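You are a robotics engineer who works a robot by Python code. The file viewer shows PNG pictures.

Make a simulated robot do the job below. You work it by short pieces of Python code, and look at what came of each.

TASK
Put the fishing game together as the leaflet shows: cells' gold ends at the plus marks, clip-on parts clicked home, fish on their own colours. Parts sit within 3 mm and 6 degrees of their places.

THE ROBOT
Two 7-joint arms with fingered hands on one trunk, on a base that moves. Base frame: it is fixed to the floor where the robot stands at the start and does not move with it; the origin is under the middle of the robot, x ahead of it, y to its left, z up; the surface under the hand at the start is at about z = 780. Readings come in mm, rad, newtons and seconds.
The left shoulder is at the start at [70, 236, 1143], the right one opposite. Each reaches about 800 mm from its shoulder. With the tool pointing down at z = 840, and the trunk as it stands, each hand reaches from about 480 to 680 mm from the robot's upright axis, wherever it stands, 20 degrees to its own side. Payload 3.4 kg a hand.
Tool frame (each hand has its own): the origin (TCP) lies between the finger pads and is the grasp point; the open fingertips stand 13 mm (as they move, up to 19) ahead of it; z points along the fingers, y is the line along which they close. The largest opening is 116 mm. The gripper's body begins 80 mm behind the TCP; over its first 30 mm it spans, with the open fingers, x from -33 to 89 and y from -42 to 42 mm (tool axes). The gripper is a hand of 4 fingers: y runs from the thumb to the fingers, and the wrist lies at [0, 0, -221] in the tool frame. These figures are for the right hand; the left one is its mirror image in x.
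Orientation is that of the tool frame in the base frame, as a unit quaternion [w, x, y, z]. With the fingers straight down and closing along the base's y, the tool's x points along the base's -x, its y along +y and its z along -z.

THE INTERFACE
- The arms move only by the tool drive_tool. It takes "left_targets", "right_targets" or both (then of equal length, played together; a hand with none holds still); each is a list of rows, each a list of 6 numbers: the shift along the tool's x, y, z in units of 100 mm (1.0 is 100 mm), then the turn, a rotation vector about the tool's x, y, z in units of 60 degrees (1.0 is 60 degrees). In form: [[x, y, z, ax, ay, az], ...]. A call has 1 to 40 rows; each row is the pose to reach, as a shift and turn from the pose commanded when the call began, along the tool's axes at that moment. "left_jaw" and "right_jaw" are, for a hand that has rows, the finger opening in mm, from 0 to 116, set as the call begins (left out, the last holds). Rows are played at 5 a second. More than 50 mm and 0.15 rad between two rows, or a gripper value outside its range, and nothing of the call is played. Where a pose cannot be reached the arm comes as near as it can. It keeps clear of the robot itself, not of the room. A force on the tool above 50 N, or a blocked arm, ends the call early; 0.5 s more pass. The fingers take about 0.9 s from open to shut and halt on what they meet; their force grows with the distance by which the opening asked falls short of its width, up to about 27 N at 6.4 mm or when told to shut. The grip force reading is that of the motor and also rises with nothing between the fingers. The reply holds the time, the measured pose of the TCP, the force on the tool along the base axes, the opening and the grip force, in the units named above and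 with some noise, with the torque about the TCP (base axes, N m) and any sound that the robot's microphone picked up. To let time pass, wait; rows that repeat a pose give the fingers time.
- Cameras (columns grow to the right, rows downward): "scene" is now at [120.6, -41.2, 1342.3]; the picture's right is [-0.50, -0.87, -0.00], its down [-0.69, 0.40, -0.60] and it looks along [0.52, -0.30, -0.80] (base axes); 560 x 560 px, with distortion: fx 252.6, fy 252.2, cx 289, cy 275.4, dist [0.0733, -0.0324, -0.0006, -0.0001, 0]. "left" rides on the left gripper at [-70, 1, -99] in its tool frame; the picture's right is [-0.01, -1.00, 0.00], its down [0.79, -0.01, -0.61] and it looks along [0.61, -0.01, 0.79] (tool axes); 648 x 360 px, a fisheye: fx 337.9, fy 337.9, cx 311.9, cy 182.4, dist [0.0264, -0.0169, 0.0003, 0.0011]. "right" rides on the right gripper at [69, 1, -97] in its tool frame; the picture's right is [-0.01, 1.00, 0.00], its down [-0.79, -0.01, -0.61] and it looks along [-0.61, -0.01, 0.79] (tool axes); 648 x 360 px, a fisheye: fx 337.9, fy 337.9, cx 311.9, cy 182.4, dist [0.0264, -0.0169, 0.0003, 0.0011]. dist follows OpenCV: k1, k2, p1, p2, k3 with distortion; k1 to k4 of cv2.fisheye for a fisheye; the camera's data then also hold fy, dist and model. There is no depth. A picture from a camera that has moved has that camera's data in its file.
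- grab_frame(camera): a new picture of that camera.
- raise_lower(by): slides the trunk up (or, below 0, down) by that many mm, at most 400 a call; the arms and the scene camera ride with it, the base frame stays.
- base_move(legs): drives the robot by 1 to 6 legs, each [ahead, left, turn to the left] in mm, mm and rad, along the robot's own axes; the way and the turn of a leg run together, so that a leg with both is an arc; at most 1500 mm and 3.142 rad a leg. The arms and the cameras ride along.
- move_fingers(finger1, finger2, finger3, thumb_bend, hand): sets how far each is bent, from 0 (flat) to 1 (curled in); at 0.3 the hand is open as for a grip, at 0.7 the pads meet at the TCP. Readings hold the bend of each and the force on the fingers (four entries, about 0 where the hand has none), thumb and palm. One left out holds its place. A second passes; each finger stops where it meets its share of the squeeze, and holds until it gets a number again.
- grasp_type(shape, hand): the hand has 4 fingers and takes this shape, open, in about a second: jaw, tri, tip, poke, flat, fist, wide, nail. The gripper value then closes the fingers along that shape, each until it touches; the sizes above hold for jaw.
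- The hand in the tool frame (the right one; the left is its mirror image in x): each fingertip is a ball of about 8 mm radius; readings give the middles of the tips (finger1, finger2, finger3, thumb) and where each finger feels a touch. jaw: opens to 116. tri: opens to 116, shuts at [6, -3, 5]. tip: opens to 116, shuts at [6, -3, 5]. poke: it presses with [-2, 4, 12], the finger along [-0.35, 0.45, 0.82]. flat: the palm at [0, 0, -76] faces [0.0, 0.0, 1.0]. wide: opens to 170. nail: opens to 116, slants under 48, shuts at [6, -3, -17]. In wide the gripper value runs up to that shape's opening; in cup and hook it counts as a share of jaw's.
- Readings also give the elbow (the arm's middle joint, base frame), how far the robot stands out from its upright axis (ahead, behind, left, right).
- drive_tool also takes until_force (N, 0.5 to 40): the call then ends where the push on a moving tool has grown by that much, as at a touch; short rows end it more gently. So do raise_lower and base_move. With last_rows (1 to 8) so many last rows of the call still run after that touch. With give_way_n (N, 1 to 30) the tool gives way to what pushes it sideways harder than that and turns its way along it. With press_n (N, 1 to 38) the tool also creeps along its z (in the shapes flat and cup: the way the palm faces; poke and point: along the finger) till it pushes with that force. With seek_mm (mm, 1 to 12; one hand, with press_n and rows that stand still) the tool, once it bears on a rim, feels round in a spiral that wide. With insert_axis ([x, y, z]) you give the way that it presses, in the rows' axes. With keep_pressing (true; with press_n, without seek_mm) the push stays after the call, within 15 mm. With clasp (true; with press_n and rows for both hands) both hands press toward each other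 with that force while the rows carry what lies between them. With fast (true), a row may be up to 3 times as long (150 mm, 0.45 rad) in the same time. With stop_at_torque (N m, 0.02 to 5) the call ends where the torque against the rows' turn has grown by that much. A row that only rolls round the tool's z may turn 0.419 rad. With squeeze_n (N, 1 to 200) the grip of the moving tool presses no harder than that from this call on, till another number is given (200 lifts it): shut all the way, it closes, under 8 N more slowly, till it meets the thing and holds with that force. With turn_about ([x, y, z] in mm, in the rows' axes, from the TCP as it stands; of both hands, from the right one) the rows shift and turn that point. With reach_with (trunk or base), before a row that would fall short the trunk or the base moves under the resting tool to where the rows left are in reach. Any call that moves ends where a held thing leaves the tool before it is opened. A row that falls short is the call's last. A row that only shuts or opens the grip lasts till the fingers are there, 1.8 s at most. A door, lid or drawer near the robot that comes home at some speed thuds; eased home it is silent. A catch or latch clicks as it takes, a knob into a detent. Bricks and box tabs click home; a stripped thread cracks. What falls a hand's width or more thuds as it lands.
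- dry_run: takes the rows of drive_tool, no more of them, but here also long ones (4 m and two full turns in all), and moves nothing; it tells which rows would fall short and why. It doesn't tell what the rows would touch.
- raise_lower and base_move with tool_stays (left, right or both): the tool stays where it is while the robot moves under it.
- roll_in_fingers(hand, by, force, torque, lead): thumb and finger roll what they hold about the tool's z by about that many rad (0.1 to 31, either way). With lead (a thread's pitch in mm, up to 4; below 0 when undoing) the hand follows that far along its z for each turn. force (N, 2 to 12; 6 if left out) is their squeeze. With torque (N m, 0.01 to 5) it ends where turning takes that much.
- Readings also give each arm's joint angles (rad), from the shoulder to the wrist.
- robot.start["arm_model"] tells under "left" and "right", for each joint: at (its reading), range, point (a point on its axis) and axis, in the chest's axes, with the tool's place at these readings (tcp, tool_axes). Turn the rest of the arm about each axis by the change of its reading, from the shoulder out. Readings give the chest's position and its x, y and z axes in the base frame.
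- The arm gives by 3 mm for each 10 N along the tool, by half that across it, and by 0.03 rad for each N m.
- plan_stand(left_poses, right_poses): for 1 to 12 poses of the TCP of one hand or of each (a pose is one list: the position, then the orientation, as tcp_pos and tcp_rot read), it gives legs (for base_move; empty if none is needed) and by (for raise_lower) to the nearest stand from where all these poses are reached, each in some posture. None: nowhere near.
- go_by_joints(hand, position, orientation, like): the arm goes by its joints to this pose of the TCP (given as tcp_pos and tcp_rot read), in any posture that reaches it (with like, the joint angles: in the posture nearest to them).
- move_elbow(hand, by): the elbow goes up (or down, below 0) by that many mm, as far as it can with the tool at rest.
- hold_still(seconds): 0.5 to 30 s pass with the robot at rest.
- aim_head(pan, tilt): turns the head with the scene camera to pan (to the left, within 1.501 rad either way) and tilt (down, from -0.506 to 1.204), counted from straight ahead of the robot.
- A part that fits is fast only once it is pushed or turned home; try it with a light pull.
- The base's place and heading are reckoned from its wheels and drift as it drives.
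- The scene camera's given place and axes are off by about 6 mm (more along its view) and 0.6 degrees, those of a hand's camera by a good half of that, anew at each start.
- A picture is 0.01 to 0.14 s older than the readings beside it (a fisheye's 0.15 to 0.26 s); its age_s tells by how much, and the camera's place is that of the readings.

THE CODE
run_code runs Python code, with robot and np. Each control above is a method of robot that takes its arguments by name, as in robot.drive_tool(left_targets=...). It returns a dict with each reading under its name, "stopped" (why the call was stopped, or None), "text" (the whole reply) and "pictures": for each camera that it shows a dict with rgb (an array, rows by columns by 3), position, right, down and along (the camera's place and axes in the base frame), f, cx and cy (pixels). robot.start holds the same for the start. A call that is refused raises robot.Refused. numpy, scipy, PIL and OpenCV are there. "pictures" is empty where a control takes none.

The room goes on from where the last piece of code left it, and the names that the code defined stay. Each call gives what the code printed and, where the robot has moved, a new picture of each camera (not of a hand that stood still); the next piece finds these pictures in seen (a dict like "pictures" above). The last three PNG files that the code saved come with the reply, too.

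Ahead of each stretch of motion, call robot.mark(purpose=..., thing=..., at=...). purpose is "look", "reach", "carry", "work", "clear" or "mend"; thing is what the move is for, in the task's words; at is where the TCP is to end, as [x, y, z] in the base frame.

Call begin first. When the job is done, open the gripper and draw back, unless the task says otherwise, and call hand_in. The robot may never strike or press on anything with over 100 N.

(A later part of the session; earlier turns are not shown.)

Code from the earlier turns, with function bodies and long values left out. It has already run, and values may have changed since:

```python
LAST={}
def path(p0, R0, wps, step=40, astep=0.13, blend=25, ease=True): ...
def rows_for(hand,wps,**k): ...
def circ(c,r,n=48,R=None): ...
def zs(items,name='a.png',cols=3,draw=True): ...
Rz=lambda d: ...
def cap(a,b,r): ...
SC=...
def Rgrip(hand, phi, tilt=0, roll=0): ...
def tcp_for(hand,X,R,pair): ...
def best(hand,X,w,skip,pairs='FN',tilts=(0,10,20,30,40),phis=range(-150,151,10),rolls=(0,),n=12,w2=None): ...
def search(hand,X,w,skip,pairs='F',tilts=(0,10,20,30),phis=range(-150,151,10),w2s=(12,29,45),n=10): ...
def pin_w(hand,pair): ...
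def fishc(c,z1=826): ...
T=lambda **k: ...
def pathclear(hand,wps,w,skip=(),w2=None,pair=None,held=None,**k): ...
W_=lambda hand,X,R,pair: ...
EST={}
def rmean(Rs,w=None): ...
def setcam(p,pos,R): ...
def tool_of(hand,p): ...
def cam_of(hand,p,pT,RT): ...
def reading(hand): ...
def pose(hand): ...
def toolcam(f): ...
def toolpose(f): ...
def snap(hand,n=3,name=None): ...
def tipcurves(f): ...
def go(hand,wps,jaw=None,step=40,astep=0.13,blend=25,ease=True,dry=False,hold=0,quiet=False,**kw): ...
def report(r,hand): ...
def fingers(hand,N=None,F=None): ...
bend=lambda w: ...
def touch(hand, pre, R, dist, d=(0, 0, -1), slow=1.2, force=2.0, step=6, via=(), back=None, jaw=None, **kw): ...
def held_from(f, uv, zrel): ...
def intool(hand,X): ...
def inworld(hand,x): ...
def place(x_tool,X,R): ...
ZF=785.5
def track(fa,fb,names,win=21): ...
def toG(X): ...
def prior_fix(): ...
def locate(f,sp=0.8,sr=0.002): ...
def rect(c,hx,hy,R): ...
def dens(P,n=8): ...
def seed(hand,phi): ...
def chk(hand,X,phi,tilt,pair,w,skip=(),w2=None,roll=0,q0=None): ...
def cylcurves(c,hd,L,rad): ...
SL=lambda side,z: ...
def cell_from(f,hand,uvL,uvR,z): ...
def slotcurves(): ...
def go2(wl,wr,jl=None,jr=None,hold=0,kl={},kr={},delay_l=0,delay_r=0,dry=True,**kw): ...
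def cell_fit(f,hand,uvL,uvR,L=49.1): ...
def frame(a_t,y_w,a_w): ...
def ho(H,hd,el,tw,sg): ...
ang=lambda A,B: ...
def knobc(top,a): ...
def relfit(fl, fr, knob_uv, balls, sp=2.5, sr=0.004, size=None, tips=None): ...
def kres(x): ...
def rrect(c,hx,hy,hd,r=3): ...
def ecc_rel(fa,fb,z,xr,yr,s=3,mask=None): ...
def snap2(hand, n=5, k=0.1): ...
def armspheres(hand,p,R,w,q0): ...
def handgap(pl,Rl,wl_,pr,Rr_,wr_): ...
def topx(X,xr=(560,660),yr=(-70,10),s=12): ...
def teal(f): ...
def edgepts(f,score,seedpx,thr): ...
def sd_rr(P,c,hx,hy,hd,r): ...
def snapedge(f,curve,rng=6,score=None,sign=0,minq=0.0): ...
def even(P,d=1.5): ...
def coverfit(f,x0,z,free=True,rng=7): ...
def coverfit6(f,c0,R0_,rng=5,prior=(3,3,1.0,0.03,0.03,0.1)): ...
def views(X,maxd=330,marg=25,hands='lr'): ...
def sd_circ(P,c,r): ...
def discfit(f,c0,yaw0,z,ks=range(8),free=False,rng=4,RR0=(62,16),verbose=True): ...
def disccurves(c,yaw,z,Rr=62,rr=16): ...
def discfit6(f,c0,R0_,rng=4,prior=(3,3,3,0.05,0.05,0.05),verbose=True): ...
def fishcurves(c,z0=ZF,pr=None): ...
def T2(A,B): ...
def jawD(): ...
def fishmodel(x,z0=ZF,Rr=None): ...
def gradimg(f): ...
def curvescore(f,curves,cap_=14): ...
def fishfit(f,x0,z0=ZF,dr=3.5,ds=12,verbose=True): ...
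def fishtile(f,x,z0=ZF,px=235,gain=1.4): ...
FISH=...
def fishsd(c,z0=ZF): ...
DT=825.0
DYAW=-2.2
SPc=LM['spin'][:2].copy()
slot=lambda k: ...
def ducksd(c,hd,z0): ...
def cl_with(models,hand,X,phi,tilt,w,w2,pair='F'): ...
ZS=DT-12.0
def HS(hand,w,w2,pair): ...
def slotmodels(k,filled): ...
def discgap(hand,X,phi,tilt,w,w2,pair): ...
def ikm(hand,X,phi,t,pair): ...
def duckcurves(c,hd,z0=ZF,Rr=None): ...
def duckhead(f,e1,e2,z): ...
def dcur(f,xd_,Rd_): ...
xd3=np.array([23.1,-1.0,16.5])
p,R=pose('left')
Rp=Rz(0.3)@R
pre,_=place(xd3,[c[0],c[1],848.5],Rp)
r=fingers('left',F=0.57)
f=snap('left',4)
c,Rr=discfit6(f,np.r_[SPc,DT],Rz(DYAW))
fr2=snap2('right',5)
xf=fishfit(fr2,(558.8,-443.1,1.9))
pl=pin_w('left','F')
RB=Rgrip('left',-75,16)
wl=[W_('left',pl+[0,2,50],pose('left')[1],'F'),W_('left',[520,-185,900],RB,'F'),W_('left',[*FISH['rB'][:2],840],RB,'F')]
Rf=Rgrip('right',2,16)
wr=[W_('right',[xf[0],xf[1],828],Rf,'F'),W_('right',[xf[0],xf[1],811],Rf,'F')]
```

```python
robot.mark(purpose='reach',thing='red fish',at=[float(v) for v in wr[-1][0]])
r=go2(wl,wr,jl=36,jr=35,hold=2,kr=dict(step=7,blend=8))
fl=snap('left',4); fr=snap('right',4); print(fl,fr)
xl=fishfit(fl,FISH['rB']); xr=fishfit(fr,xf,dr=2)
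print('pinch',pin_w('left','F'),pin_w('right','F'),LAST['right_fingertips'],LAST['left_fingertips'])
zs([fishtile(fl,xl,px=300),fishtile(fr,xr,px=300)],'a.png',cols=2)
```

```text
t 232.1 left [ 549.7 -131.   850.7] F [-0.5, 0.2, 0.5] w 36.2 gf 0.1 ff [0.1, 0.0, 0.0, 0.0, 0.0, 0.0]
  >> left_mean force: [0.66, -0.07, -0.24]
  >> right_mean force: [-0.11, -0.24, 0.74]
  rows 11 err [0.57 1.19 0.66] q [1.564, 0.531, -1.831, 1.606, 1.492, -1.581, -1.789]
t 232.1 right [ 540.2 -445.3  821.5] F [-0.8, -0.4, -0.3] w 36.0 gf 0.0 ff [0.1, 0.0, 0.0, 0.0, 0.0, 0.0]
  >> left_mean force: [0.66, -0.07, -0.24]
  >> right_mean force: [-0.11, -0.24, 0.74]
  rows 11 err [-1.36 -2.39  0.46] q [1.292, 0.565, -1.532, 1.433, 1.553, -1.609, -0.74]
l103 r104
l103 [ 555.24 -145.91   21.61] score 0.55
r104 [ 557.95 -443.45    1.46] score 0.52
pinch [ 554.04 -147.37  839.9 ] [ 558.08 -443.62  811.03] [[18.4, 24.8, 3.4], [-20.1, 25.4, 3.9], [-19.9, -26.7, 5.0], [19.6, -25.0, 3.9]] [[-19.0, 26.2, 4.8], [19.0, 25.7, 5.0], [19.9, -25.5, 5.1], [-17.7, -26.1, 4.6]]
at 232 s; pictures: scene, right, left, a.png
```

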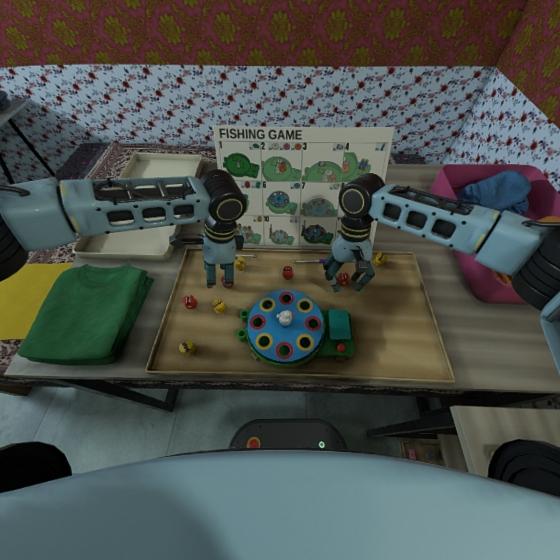

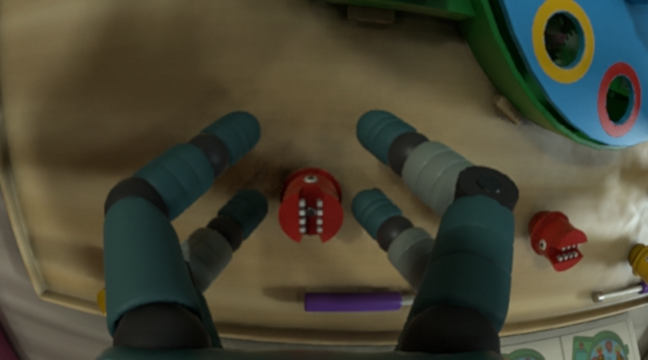

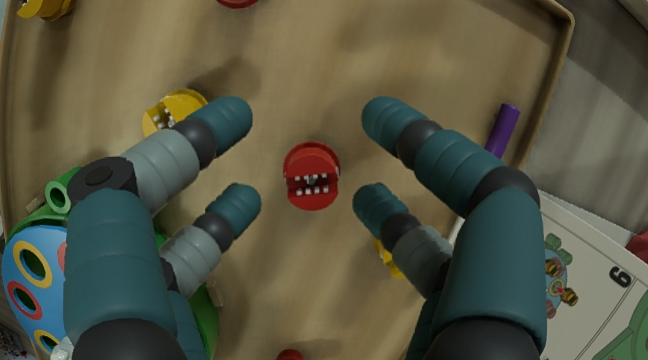

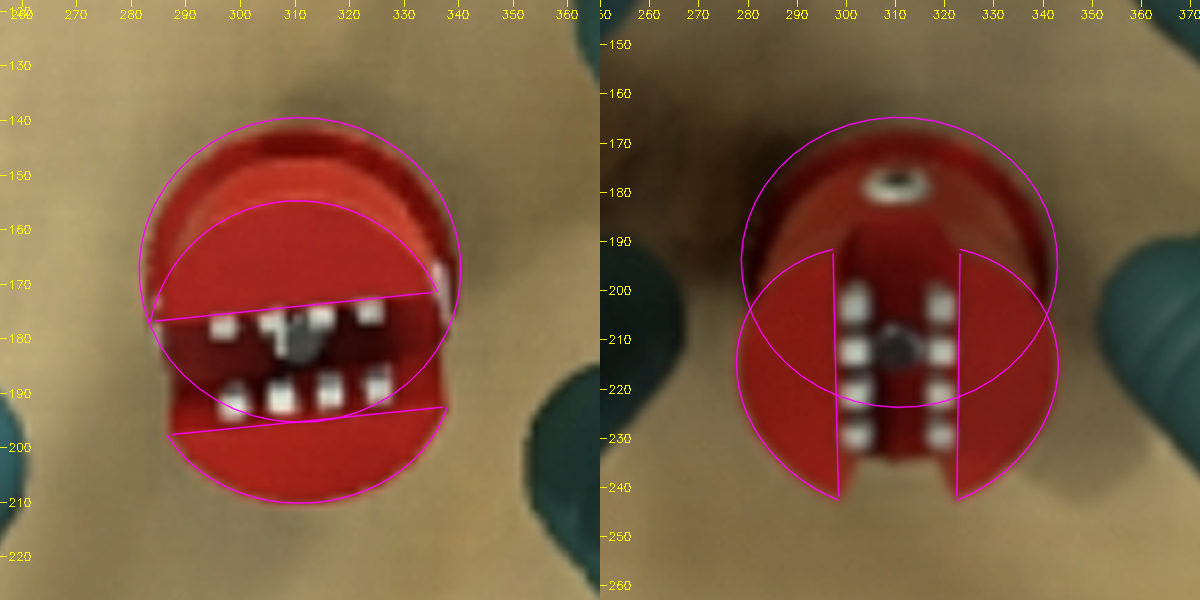

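```python
HELD={}
def note_held(hand,f,x,z0=ZF):
    p,R=toolpose(f); HELD[hand]=(R.T@(np.array([x[0],x[1],z0])-p),R.T@Rz(x[2]))
def held_w(hand,pR=None):
    p,R=pose(hand) if pR is None else pR; xt,Rt=HELD[hand]; Rr=R@Rt
    return p+R@xt,np.degrees(np.arctan2(Rr[1,0],Rr[0,0])),Rr[:,2]
def heldsph(hand):
    xt,Rt=HELD[hand]; pts=[];rs=[]
    for h,r_,rr in ((3,7.7,3),(13.2,12.9,1.5),(24,7,6),(33,9,4)):
        for a in range(0,360,45): pts.append(xt+Rt@np.array([r_*np.cos(np.radians(a)),r_*np.sin(np.radians(a)),h])); rs.append(rr)
    return np.array(pts),np.array(rs)
def wrap180(a): return (a+90)%180-90
def turn_for(hand,phi_now,phi_want):
    # turn about z that brings the slit along the game's y, nearest to the planned hand heading
    _,s,_=held_w(hand); d=phi_want-phi_now
    return d+wrap180((DYAW+90)-(s+d))
note_held('right',fr,xr)
r=fingers('right',F=0.69)
print(held_w('right'))
```

```text
t 233.0 right [ 540.3 -445.1  821.9] F [0.9, -0.5, 1.4] w 35.8 gf 5.3 ff [0.0, 5.7, 5.8, 0.0, 0.0, 0.1]
  >> left_mean force: [-0.11, 0.18, 0.09]
  >> right_mean force: [0.15, 0.03, 0.49]
  >> right_touch: [-, [-18.3, 11.8, 6.6], [-19.1, -11.1, 6.6], -]
  tips [[18.4, 24.8, 3.4], [-18.8, 17.7, 6.6], [-19.1, -17.2, 7.0], [19.6, -25.0, 3.9]] [0.58, 0.62, 0.63, 0.58]
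(array([ 557.95, -443.45,  785.5 ]), np.float64(1.461536325619575), array([0., 0., 1.]))
at 233 s; pictures: scene
```

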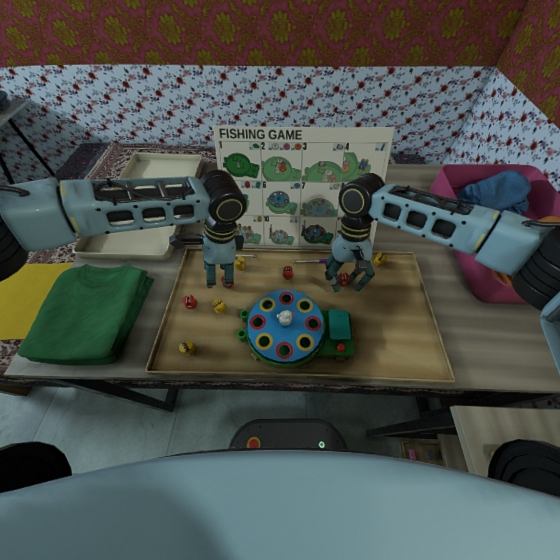

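```python
f=snap2('right',4); x2=fishfit(f,xr,dr=2)
zs([fishtile(fr,xr,px=300),fishtile(f,x2,px=300)],'a.png',cols=2)
note_held('right',f,x2)
p,R=pose('right'); d=turn_for('right',2,88); print(d)
xt=HELD['right'][0]; b0=p+R@xt; Rk=Rz(d)@R; S6=slot(6)
wr=[place(xt,b0+[0,0,35],R),place(xt,[500,-405,848],Rz(d*0.55)@R),place(xt,[S6[0],S6[1],846],Rk),place(xt,[S6[0],S6[1],830],Rk)]
print(pathclear('right',wr,36,skip=('rD',),w2=22,pair='F',held=heldsph('right')))
RB=Rgrip('left',-75,16)
wl=[W_('left',[xl[0],xl[1],828],RB,'F'),W_('left',[xl[0],xl[1],810.3],RB,'F')]
print(pathclear('left',wl,36))
print([round(handgap(*wl[-1],36,w[0],w[1],36)) for w in wr])
print(robot.dry_run(right_targets=rows_for('right',wr))['text'][:300])
```

```text
r105 [ 557.67 -443.51    0.81] score 0.53
86.99129329327563
[(5.0, 'disc', 'held', [432.0, -373.0, 866.0]), (6.2, 'floor', 'held', [541.0, -444.0, 827.0]), (18.4, 'rim', 'held', [432.0, -373.0, 866.0]), (27.6, 'cover', 'held', [465.0, -399.0, 883.0])]
[(2.8, 'rB', 'tipF', [551.0, -130.0, 827.0]), (15.1, 'yB', 'midN', [551.0, -130.0, 820.0]), (16.2, 'yC', 'midF', [551.0, -130.0, 820.0]), (16.8, 'floor', 'tipF', [551.0, -130.0, 820.0])]
[135, 74, 69, 64]
every row is in reach
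right fingertips at the last pose, as now bent (base frame): [[406.0, -392.0, 867.0], [414.0, -356.0, 854.0], [449.0, -357.0, 854.0], [456.0, -393.0, 867.0]]
at 233 s; pictures: scene, a.png
```

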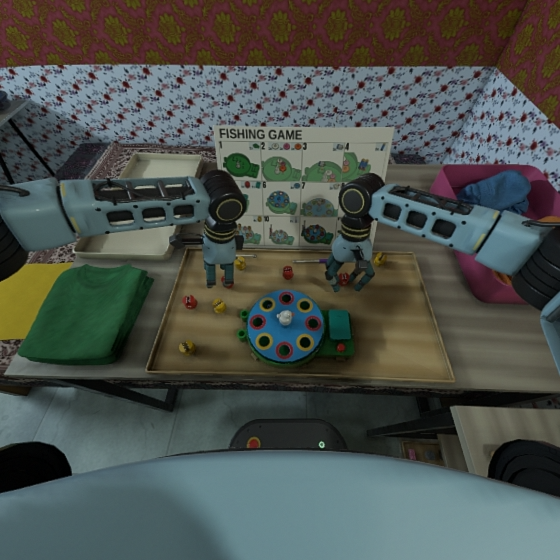

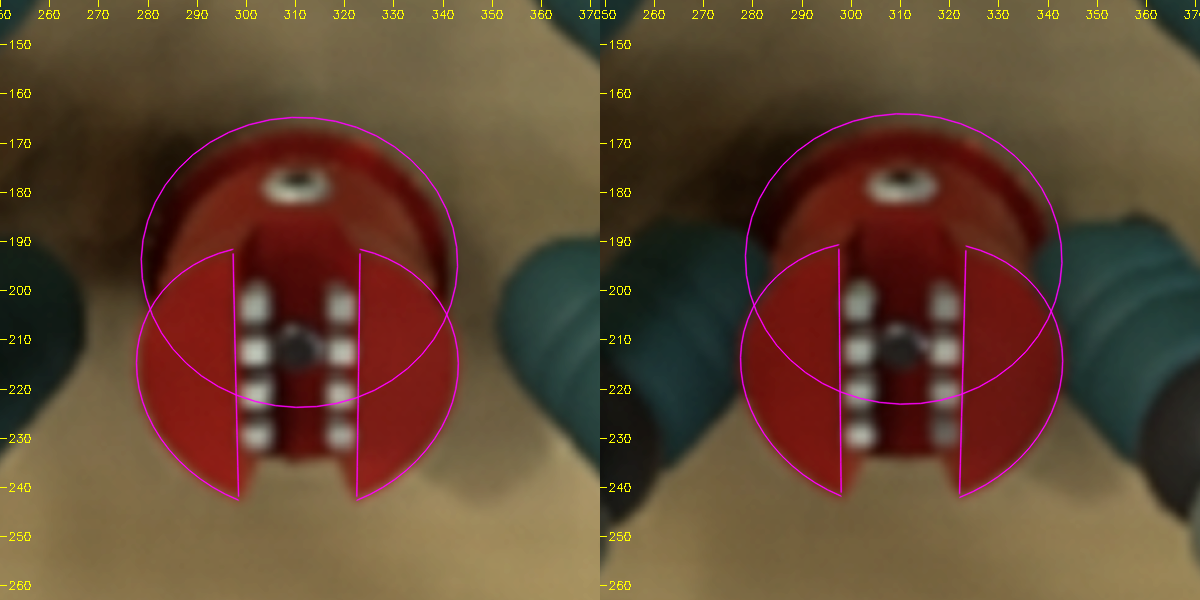

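```python
robot.mark(purpose='carry',thing='red fish',at=[float(v) for v in place(xt,[*S6,ZS],Rk)[0]])
r=go2(wl,wr,hold=2,kl=dict(step=6,blend=8),kr=dict(step=32,blend=18))
SC.pop('rD')
def slotlook(hand,k,n=4):
    f=snap(hand,n); c,Rr=discfit6(f,np.r_[SPc,DT],Rz(DYAW))
    S=c+Rr@(62.1*(Rz(45*k)@[1,0,0])); yaw=np.degrees(np.arctan2(Rr[1,0],Rr[0,0]))
    b,s,ax=held_w(hand,toolpose(f)); x=fishfit(f,(b[0],b[1],s),b[2]-1.0,dr=2)
    print('slot',S,'yaw %.1f'%yaw,'| fish predicted',b,'%.1f'%s,'seen',x)
    tile=fishtile(f,x,b[2]-1.0,px=330); tile[4]['curves']+= [S+circ([0,0,0],r_,60)@Rr.T for r_ in (12.2,18.35)]
    return f,S,yaw,x,b[2]-1.0,tile
fr,S,yaw,xr,zr,tile=slotlook('right',6)
fl=snap('left',4); xl=fishfit(fl,xl,dr=2); print('pinch',pin_w('left','F'),LAST['left_fingertips'])
zs([tile,fishtile(fl,xl,px=330)],'a.png',cols=2)
```

```text
t 236.8 left [ 551.2 -130.2  819.1] F [0.0, 0.6, 0.3] w 36.2 gf 0.0 ff [0.1, 0.0, 0.0, 0.0, 0.1, 0.0]
  >> left_mean force: [0.26, 0.12, 0.02]
  >> right_mean force: [0.37, 0.12, -0.62]
  >> right_touch: [-, [-18.8, 11.9, 7.2], [-18.3, -11.8, 7.4], -]
  rows 17 err [ 0.33 -0.6  -1.24] q [1.527, 0.51, -1.873, 1.566, 1.466, -1.522, -1.792]
t 236.8 right [ 431.4 -372.4  866.3] F [0.3, -0.2, -0.2] w 35.6 gf 6.6 ff [0.0, 6.0, 6.0, 0.0, 0.0, 0.1]
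  >> left_mean force: [0.26, 0.12, 0.02]
  >> right_mean force: [0.37, 0.12, -0.62]
  >> right_touch: [-, [-18.8, 11.9, 7.2], [-18.3, -11.8, 7.4], -]
  rows 17 err [-0.16  0.94  0.78] q [1.478, 0.405, -1.709, 1.986, 1.431, -1.723, -1.531]
r106 disc [ 435.56 -293.    824.67] ypr [-2.26 -0.49  0.62] mad 0.07 216
r106 [ 432.32 -354.51   88.57] score 0.56
slot [ 433.12 -355.05  824.  ] yaw -2.3 | fish predicted [ 432.36 -354.98  830.07] 87.8 seen [ 432.32 -354.51   88.57]
l107 [ 554.84 -146.64   21.65] score 0.48
pinch [ 555.07 -145.88  809.56] [[-19.0, 26.2, 4.8], [19.0, 25.7, 5.0], [19.9, -25.5, 5.1], [-17.7, -26.1, 4.6]]
at 237 s; pictures: scene, right, left, a.png
```

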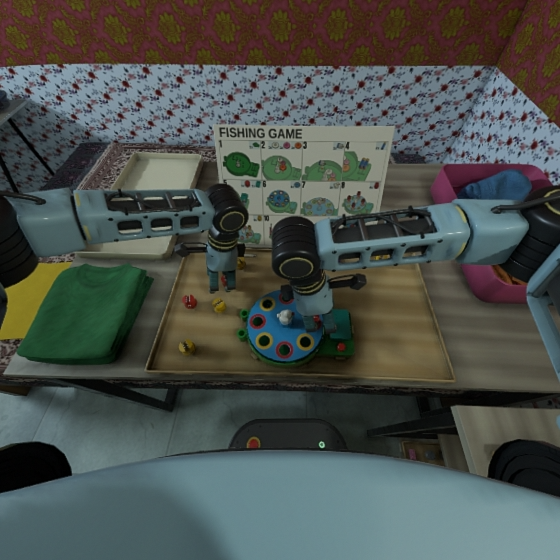

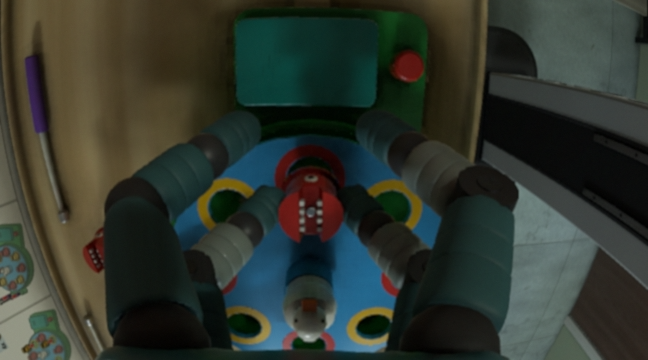

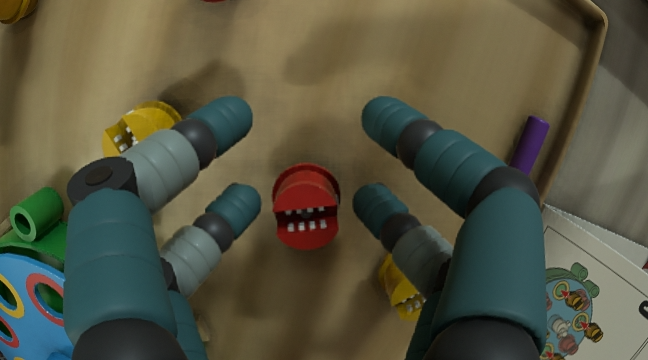

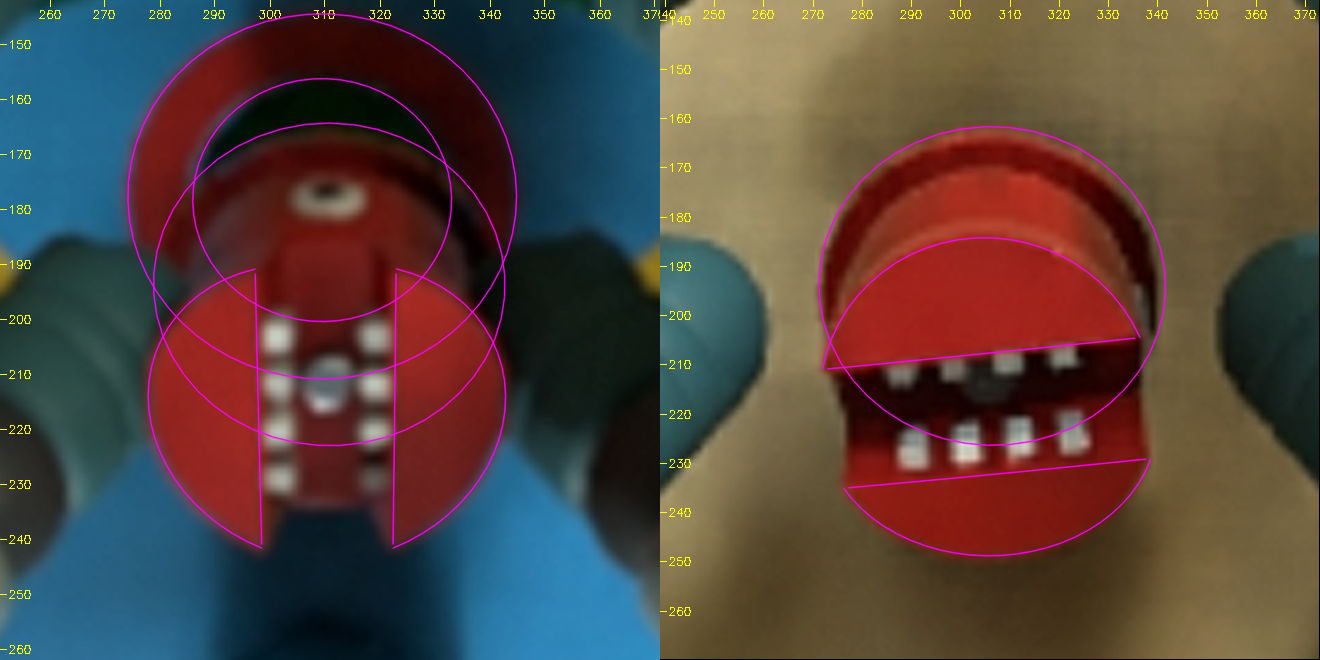

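```python
def touch2(hand,pre,R,dist,other=None,d=(0,0,-1),slow=1.2,force=2.0,step=6,via=(),jaw=None,**kw):
    p0,R0=pose(hand); pts=path(p0,R0,list(via)+[(pre,R)],step=step,ease=False,blend=8) if (np.linalg.norm(np.array(pre)-p0)>0.15 or via) else []
    n=len(pts)+int(np.ceil(dist/slow))
    if other is not None:
        oh,ow=other; rows=rows_for(oh,ow,step=5,ease=False); rows=(rows+[rows[-1]]*n)[:n]; kw[oh+'_targets']=rows
    r=touch(hand,pre,R,dist,d=d,slow=slow,force=force,step=step,via=via,jaw=jaw,**kw)
    if other is not None: EST[oh]=(np.array(ow[-1][0],float),ow[-1][1])
    return r
def lower_fish(hand,S,yaw,x,z0,other=None,wv=0.6,force=1.8):
    b,s,_=held_w(hand); p,R=pose(hand)
    xy=(1-wv)*b[:2]+wv*x[:2]; sg=s+wv*wrap180(x[2]-s); dd=wrap180(yaw+90-sg)
    xt=R.T@(np.r_[xy,z0+0.5]-p); Rn=Rz(dd)@R
    pre,_=place(xt,[S[0],S[1],S[2]+2.5],Rn); print('turn %.1f'%dd,'shift',pre-p)
    r=touch2(hand,pre,Rn,16.5,other=other,slow=2.4,force=force,step=3)
    pm,Rm=reading(hand); print('fish base (reading)',pm+Rn@xt,'wanted z %.1f'%(S[2]-12))
    return r
pL,RL=pose('left'); dl=np.r_[xl[:2]-pin_w('left','F')[:2],0]
r=lower_fish('right',S,yaw,xr,zr,other=('left',[(pL+dl,RL)]))
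```

```text
turn -0.5 shift [ 0.63 -0.35 -3.08]
t 239.4 right [ 432.2 -373.8  847.8] F [-0.2, -0.3, 0.3] w 35.6 gf 6.0 ff [0.0, 6.0, 6.0, 0.0, 0.0, 0.0]
  >> right_touch: [-, [-19.1, 12.9, 7.6], [-18.3, -11.1, 6.4], -]
  >> stopped in row 9 (right hand): the force on the tool changed by as much as was asked; the commanded pose now lies on the row's line, as far along as the tool got
  went 14.7 of 16.5 off line [-0.61 -2.03  0.  ] stopped stopped in row 9 (right hand): the force on the tool changed by as much as was asked; the commanded pose now lies on the row's line, as far along as the tool got
fish base (reading) [ 432.5  -357.08  811.77] wanted z 812.0
at 239 s; pictures: scene, right
```

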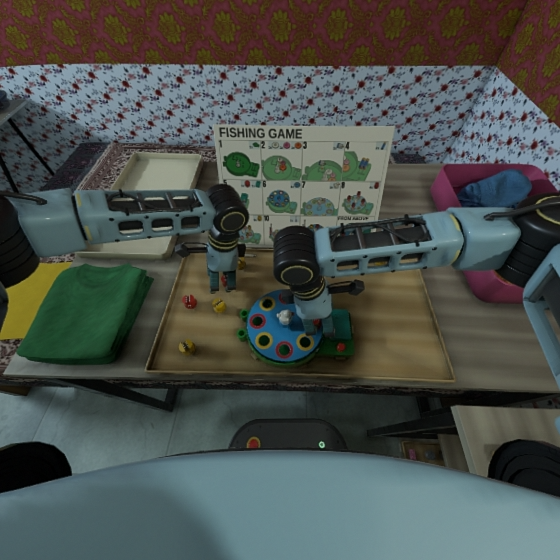

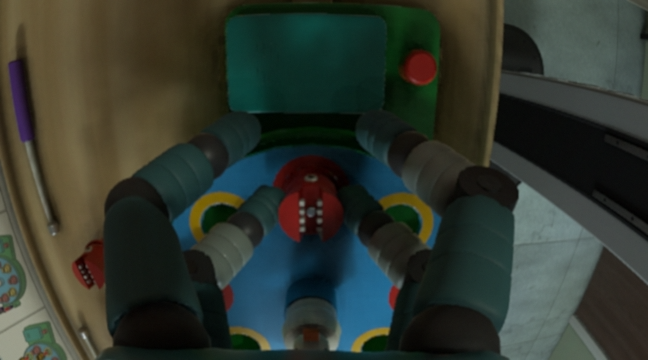

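```python
robot.mark(purpose='clear',thing='red fish',at=[float(v) for v in pose('right')[0]+[0,0,45]])
r=fingers('right',F=0.585)
SEAT={}
def seatlook(hand,k,n=4):
    f=snap(hand,n); c,Rr=discfit6(f,np.r_[SPc,DT],Rz(DYAW))
    S=c+Rr@(62.1*(Rz(45*k)@[1,0,0])); yaw=np.degrees(np.arctan2(Rr[1,0],Rr[0,0]))
    x=fishfit(f,(S[0],S[1],yaw+90),S[2]-12,dr=2); SEAT[k]=(x[:2]-S[:2],wrap180(x[2]-yaw-90))
    print('k',k,'off',SEAT[k][0],'turn %.1f'%SEAT[k][1],'disc yaw %.1f'%yaw)
    tile=fishtile(f,x,S[2]-12,px=330); tile[4]['curves']+= [S+circ([0,0,0],18.35,60)@Rr.T]
    return tile
tile=seatlook('right',6); SC['s6']=fishsd(slot(6),ZS)
fl=snap2('left',4); xl=fishfit(fl,xl,dr=2); print('pinch',pin_w('left','F'))
zs([tile,fishtile(fl,xl,px=330)],'a.png',cols=2)
```

```text
t 240.2 right [ 432.2 -373.5  847.4] F [1.5, -0.7, 0.6] w 35.6 gf 0.0 ff [0.0, 0.0, 0.1, 0.1, 0.0, 0.2]
  >> left_mean force: [-0.17, -0.13, 0.28]
  >> right_mean force: [0.24, -0.23, 0.11]
  tips [[18.4, 24.8, 3.4], [-19.7, 25.9, 5.1], [-18.8, -26.1, 5.8], [19.6, -25.0, 3.9]] [0.58, 0.58, 0.58, 0.58]
r108 disc [ 435.14 -293.53  824.44] ypr [-2.29 -0.12  0.16] mad 0.05 192
r108 [ 432.59 -355.91   88.48] score 0.52
k 6 off [-0.07 -0.33] turn 0.8 disc yaw -2.3
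l109 [ 554.52 -147.1    21.5 ] score 0.49
pinch [ 554.76 -146.73  809.51]
at 240 s; pictures: scene, a.png
```

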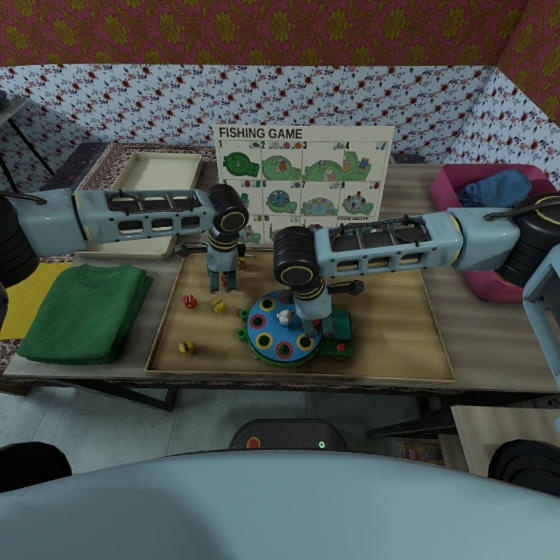

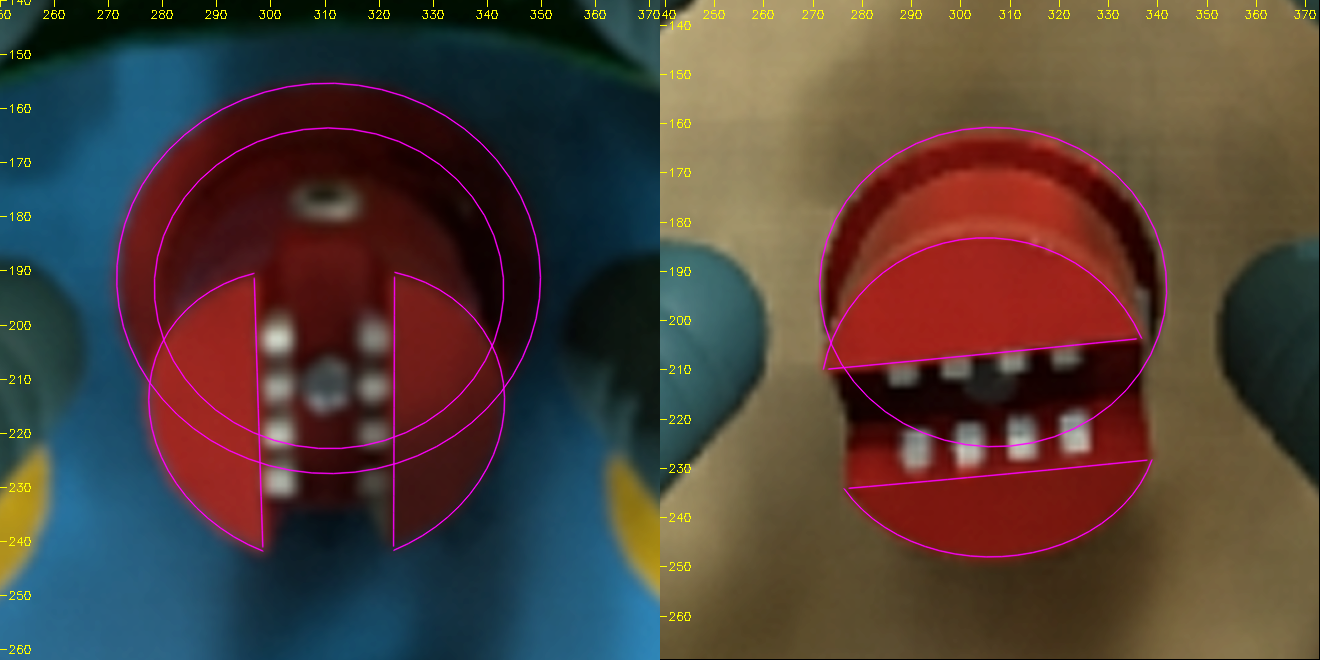

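```python
robot.mark(purpose='reach',thing='red fish',at=[float(v) for v in pose('left')[0]])
r=fingers('left',F=0.685)
f=snap2('left',4); x2=fishfit(f,xl,dr=2)
zs([fishtile(fl,xl,px=300),fishtile(f,x2,px=300)],'a.png',cols=2)
note_held('left',f,x2)
```

```text
t 241.2 left [ 550.9 -129.9  820.5] F [0.2, -0.2, 1.4] w 36.8 gf 5.7 ff [0.0, 5.5, 5.5, 0.0, 0.1, 0.0]
  >> left_mean force: [-0.01, 0.2, 0.65]
  >> left_touch: [-, [18.9, 12.8, 6.7], [19.1, -12.3, 7.4], -]
  >> right_mean force: [-0.34, 0.16, 0.07]
  tips [[-19.0, 26.2, 4.8], [18.6, 19.6, 6.9], [18.5, -18.1, 6.8], [-17.7, -26.1, 4.6]] [0.58, 0.62, 0.63, 0.58]
l110 [ 554.11 -146.82   21.05] score 0.51
at 241 s; pictures: scene, a.png
```

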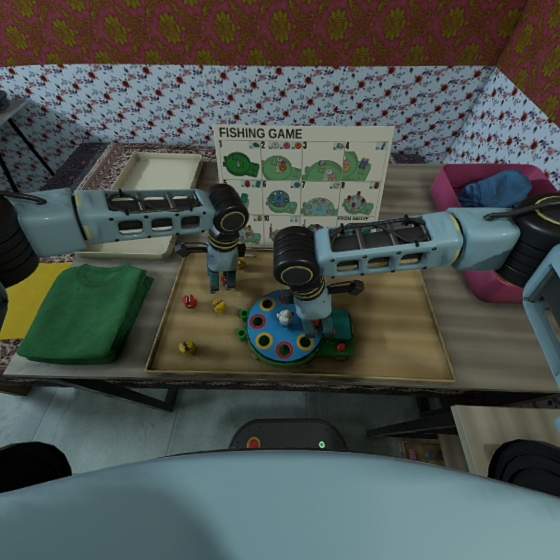

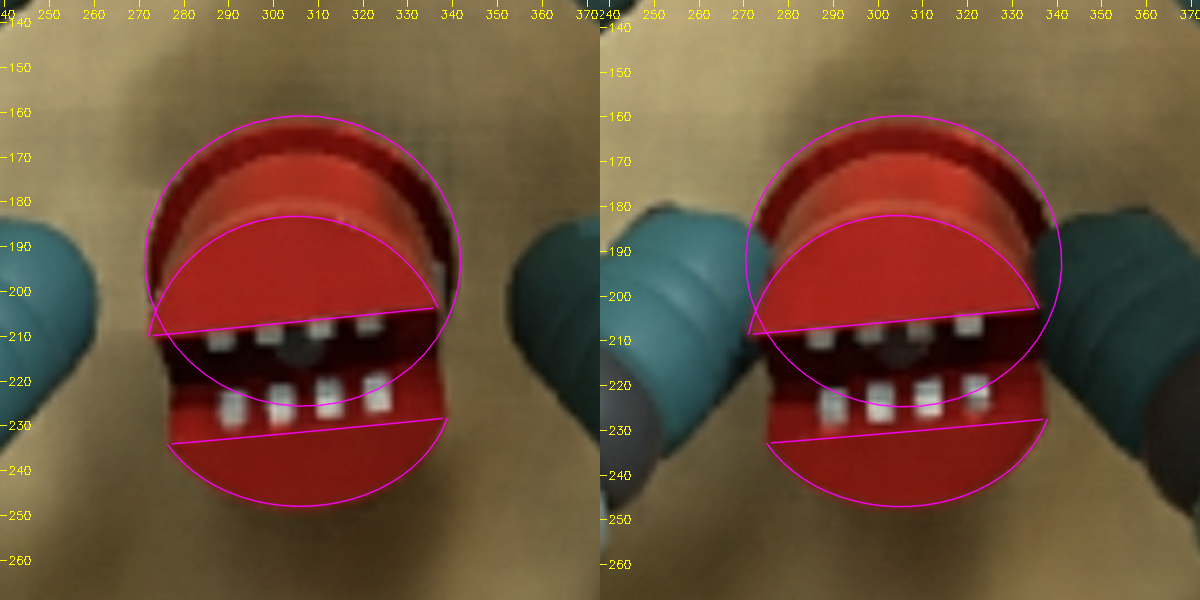

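```python
def gaps(wl,wr,wL=36,wR=36,kl={},kr={},delay_l=0,delay_r=0):
    A=[pose('left')]*delay_l+path(*pose('left'),wl,**kl); B=[pose('right')]*delay_r+path(*pose('right'),wr,**kr); n=max(len(A),len(B))
    A+=[A[-1]]*(n-len(A)); B+=[B[-1]]*(n-len(B))
    return [round(handgap(*a,wL,*b,wR)) for a,b in zip(A,B)]
print(ikm('right',[*FISH['rC'][:2],810],9,18,'F'),ikm('right',[*slot(0),837],-2,18,'F'))
print(cl_with(slotmodels(0,[6,4]),'right',[*slot(0),837.5],-2,18,36,34))
chk('right',[*FISH['rC'][:2],810.3],9,18,'F',36,skip=('rC',))
p,R=pose('left'); d=turn_for('left',-75,-7); print(d)
xt=HELD['left'][0]; b0=p+R@xt; Rk=Rz(d)@R; S4=slot(4)
wl=[place(xt,b0+[0,0,50],R),place(xt,[420,-190,850],Rz(d*0.6)@R),place(xt,[S4[0]-2,S4[1]+20,848],Rk),place(xt,[S4[0],S4[1],842],Rk),place(xt,[S4[0],S4[1],830],Rk)]
print(pathclear('left',wl,36,skip=('rB',),w2=23,pair='F',held=heldsph('left'),step=36,blend=25))
pr=pin_w('right','F'); RC=Rgrip('right',9,18); R6=pose('right')[1]
wr=[W_('right',pr+[0,-3,45],R6,'F'),W_('right',[530,-350,888],Rgrip('right',35,17),'F'),W_('right',[*FISH['rC'][:2],865],RC,'F'),W_('right',[*FISH['rC'][:2],838],RC,'F')]
print(pathclear('right',wr,36))
print(gaps(wl,wr,kl=dict(step=36)))
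```

```text
0.35 q4 0.92 q7 -0.84 0.44 q4 1.50 q7 -0.32
(14.063235079332884, 'duck')
right F phi 9 tilt 18 [(12.4, 'rim', 'tipN'), (15.5, 'disc', 'tipN'), (16.8, 'floor', 'tipF')] ik 0.39 [ 1.37 -0.01 -1.65  0.83  1.67 -1.62 -0.89]
66.75291300473747
[(5.0, 'disc', 'held', [356.0, -289.0, 864.0]), (6.4, 'floor', 'held', [550.0, -131.0, 826.0]), (18.1, 'yC', 'midF', [550.0, -131.0, 826.0]), (18.3, 'rim', 'held', [356.0, -289.0, 864.0])]
[(4.1, 's6', 'tipF', [432.0, -372.0, 855.0]), (11.5, 'disc', 'tipF', [432.0, -372.0, 855.0]), (12.6, 'rC', 'tipF', [565.0, -303.0, 849.0]), (24.7, 'rim', 'tipF', [432.0, -372.0, 855.0])]
[60, 49, 23, -3, -17, -15, 0, 16, 29, 45, 41, 45, 43, 41]
at 241 s; pictures: none, as the robot has not moved
```

```python
wl=[place(xt,b0+[0,0,50],R),place(xt,[420,-165,850],Rz(d*0.8)@R),place(xt,[S4[0]-2,S4[1]+25,848],Rk),place(xt,[S4[0],S4[1],842],Rk),place(xt,[S4[0],S4[1],830],Rk)]
wr=[W_('right',pr+[0,-5,45],R6,'F'),W_('right',[540,-400,885],Rgrip('right',25,17),'F'),W_('right',[*FISH['rC'][:2],865],RC,'F'),W_('right',[*FISH['rC'][:2],838],RC,'F')]
for dl_ in (0,2,3,4):
    print(dl_,gaps(wl,wr,kl=dict(step=36),delay_l=dl_))
print(pathclear('left',wl,36,skip=('rB',),w2=23,pair='F',held=heldsph('left'),step=36,blend=25))
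print(pathclear('right',wr,36))
```

```text
0 [60, 54, 40, 28, 23, 27, 39, 58, 80, 89, 83, 66, 55, 43, 41]
2 [64, 66, 55, 41, 32, 29, 34, 46, 65, 81, 92, 84, 63, 65, 56, 41, 41]
3 [64, 66, 62, 49, 37, 32, 34, 43, 59, 73, 83, 81, 73, 66, 68, 56, 41, 41]
4 [64, 66, 62, 56, 45, 37, 36, 42, 54, 66, 73, 69, 73, 74, 69, 68, 56, 41, 41]
[(5.0, 'disc', 'held', [356.0, -289.0, 864.0]), (6.2, 'floor', 'held', [550.0, -131.0, 826.0]), (18.0, 'yC', 'midF', [550.0, -131.0, 826.0]), (18.3, 'rim', 'held', [356.0, -289.0, 864.0])]
[(4.0, 's6', 'tipF', [432.0, -373.0, 854.0]), (11.4, 'disc', 'tipF', [432.0, -373.0, 854.0]), (12.6, 'rC', 'tipF', [565.0, -303.0, 849.0]), (24.4, 'rim', 'tipF', [432.0, -373.0, 854.0])]
at 241 s; pictures: none, as the robot has not moved
```

```python
robot.mark(purpose='carry',thing='red fish',at=[float(v) for v in place(xt,[*S4,ZS],Rk)[0]])
r=go2(wl,wr,hold=2,kl=dict(step=36),delay_l=2)
SC.pop('rB')
fl,S,yaw,xl,zl,tile=slotlook('left',4)
fr=snap('right',4); xr=fishfit(fr,FISH['rC']); print('pinch',pin_w('right','F'),LAST['right_fingertips'])
zs([tile,fishtile(fr,xr,px=330)],'a.png',cols=2)
```

```text
t 245.3 left [ 354.7 -290.9  864.1] F [0.2, -0.5, -0.4] w 36.8 gf 5.4 ff [0.0, 5.2, 5.3, 0.0, 0.0, 0.0]
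  >> left_mean force: [0.12, 0.2, -0.28]
  >> left_touch: [-, [18.5, 12.7, 7.3], [18.0, -11.4, 7.9], -]
  >> right_mean force: [0.06, 0.06, -0.04]
  rows 19 err [-0.92 -1.54  0.06] q [1.51, 0.328, -1.754, 1.986, 1.717, -1.422, -0.082]
t 245.3 right [ 565.2 -303.5  848.3] F [0.9, 0.2, -0.4] w 35.6 gf 0.1 ff [0.0, 0.0, 0.0, 0.0, 0.0, 0.0]
  >> left_mean force: [0.12, 0.2, -0.28]
  >> left_touch: [-, [18.5, 12.7, 7.3], [18.0, -11.4, 7.9], -]
  >> right_mean force: [0.06, 0.06, -0.04]
  rows 19 err [ 0.12 -0.21 -0.33] q [1.395, 0.016, -1.588, 0.894, 1.649, -1.681, -0.843]
l111 disc [ 434.65 -294.81  825.44] ypr [-2.17 -0.16 -0.19] mad 0.05 217
l111 [ 371.95 -293.09   87.02] score 0.61
slot [ 372.59 -292.46  825.27] yaw -2.2 | fish predicted [ 371.87 -292.71  830.  ] 87.7 seen [ 371.95 -293.09   87.02]
r112 [ 580.25 -301.96   99.08] score 0.50
pinch [ 581.78 -300.87  837.76] [[18.4, 24.8, 3.4], [-19.7, 25.9, 5.1], [-18.8, -26.1, 5.8], [19.6, -25.0, 3.9]]
at 245 s; pictures: scene, right, left, a.png
```

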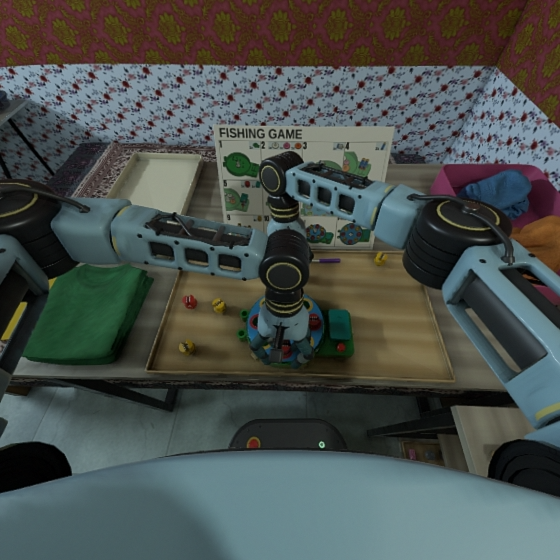

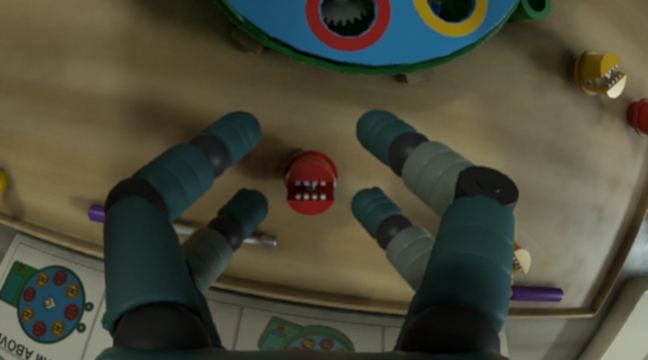

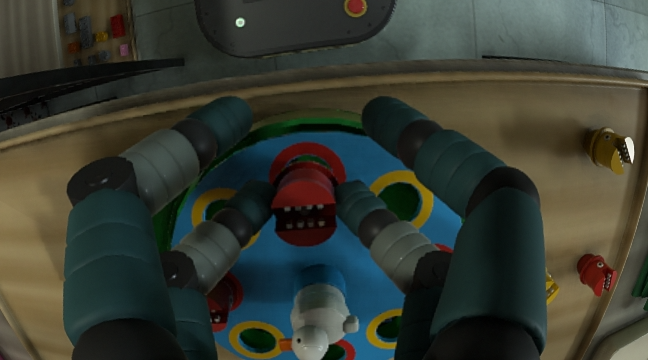

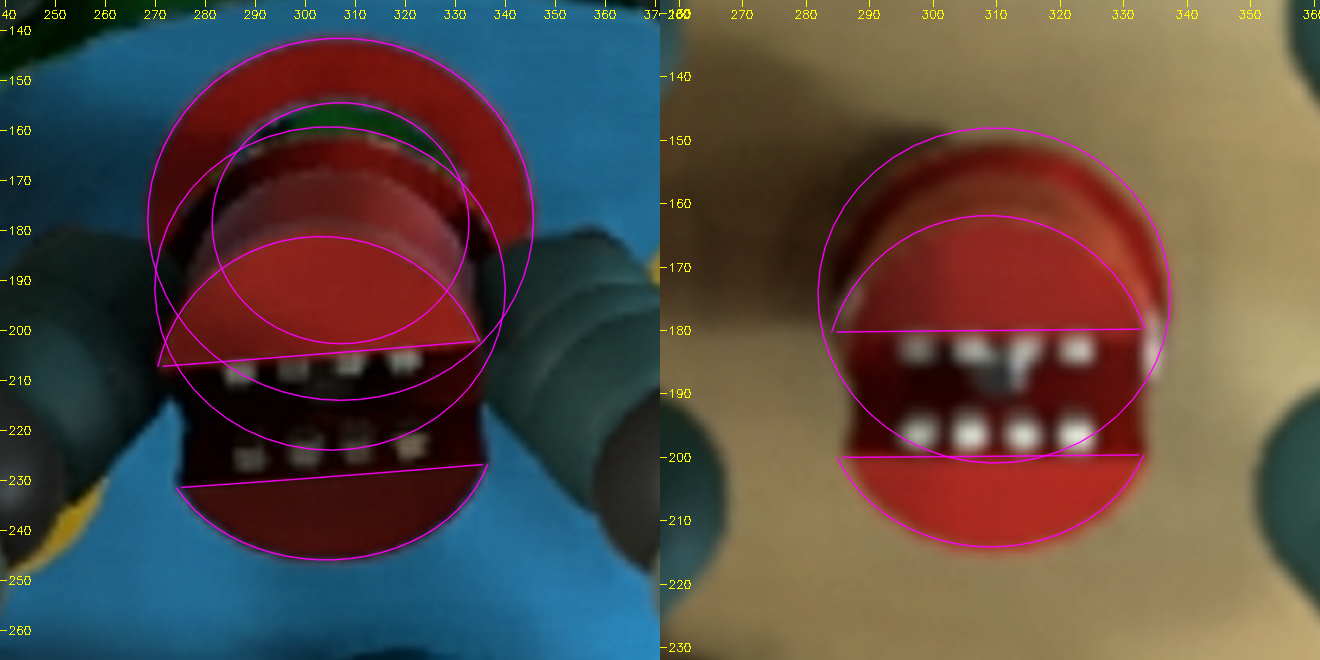

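```python
wr=[W_('right',[xr[0],xr[1],831],RC,'F'),W_('right',[xr[0],xr[1],810.3],RC,'F')]
print(pathclear('right',wr,36))
r=lower_fish('left',S,yaw,xl,zl,other=('right',wr))
print('right reading',reading('right')[0],wr[-1][0])
```

```text
[(4.0, 'rC', 'tipF', [564.0, -305.0, 827.0]), (11.1, 'rim', 'tipN', [564.0, -305.0, 821.0]), (14.2, 'disc', 'tipN', [564.0, -305.0, 821.0]), (16.8, 'floor', 'tipF', [564.0, -305.0, 821.0])]
turn 0.5 shift [ 0.64  0.32 -1.73]
t 247.7 left [ 356.5 -288.8  845.1] F [0.5, -0.4, 0.6] w 36.8 gf 5.4 ff [0.0, 5.3, 5.4, 0.0, 0.0, 0.1]
  >> left_touch: [-, [18.9, 12.6, 6.7], [19.0, -10.9, 6.7], -]
  went 17.2 of 16.5 off line [0.36 0.48 0.  ] stopped None
fish base (reading) [ 372.96 -291.98  810.54] wanted z 813.3
right reading [ 564.1 -304.8  819.9] [ 563.92 -304.54  820.93]
at 248 s; pictures: scene, right, left
```

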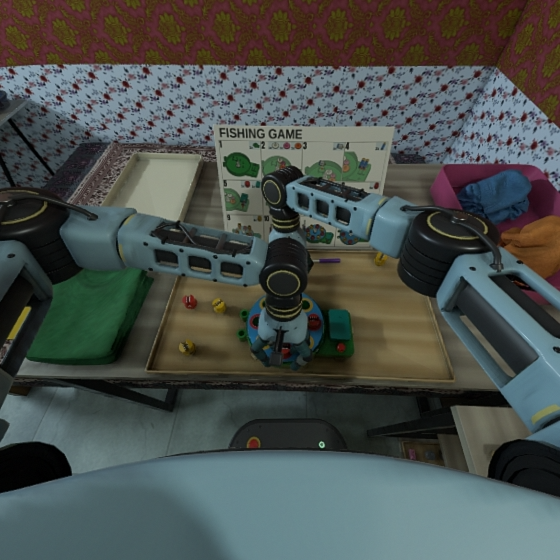

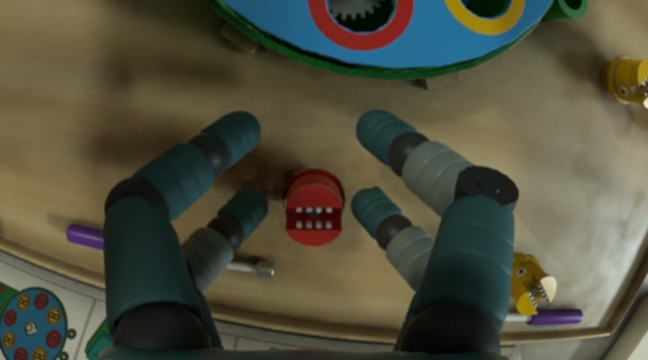

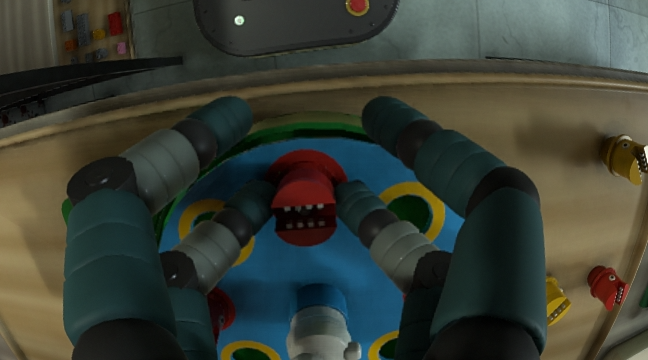

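```python
tile=seatlook('left',4); f=tile[0]; b,s,ax=held_w('left',toolpose(f)); print('base predicted',b)
fr=snap('right',4); xr=fishfit(fr,xr,dr=2); print('pinch',pin_w('right','F'))
zs([tile,fishtile(fr,xr,px=330)],'a.png',cols=2)
```

```text
l113 disc [ 433.45 -294.42  825.01] ypr [-2.15 -0.65  0.16] mad 0.05 154
l113 [ 371.13 -292.19   87.39] score 0.58
k 4 off [-0.26 -0.1 ] turn -0.5 disc yaw -2.2
base predicted [ 372.01 -292.01  811.48]
r114 [ 580.08 -300.95   98.07] score 0.50
pinch [ 580.46 -302.2   809.55]
at 248 s; pictures: a.png
```

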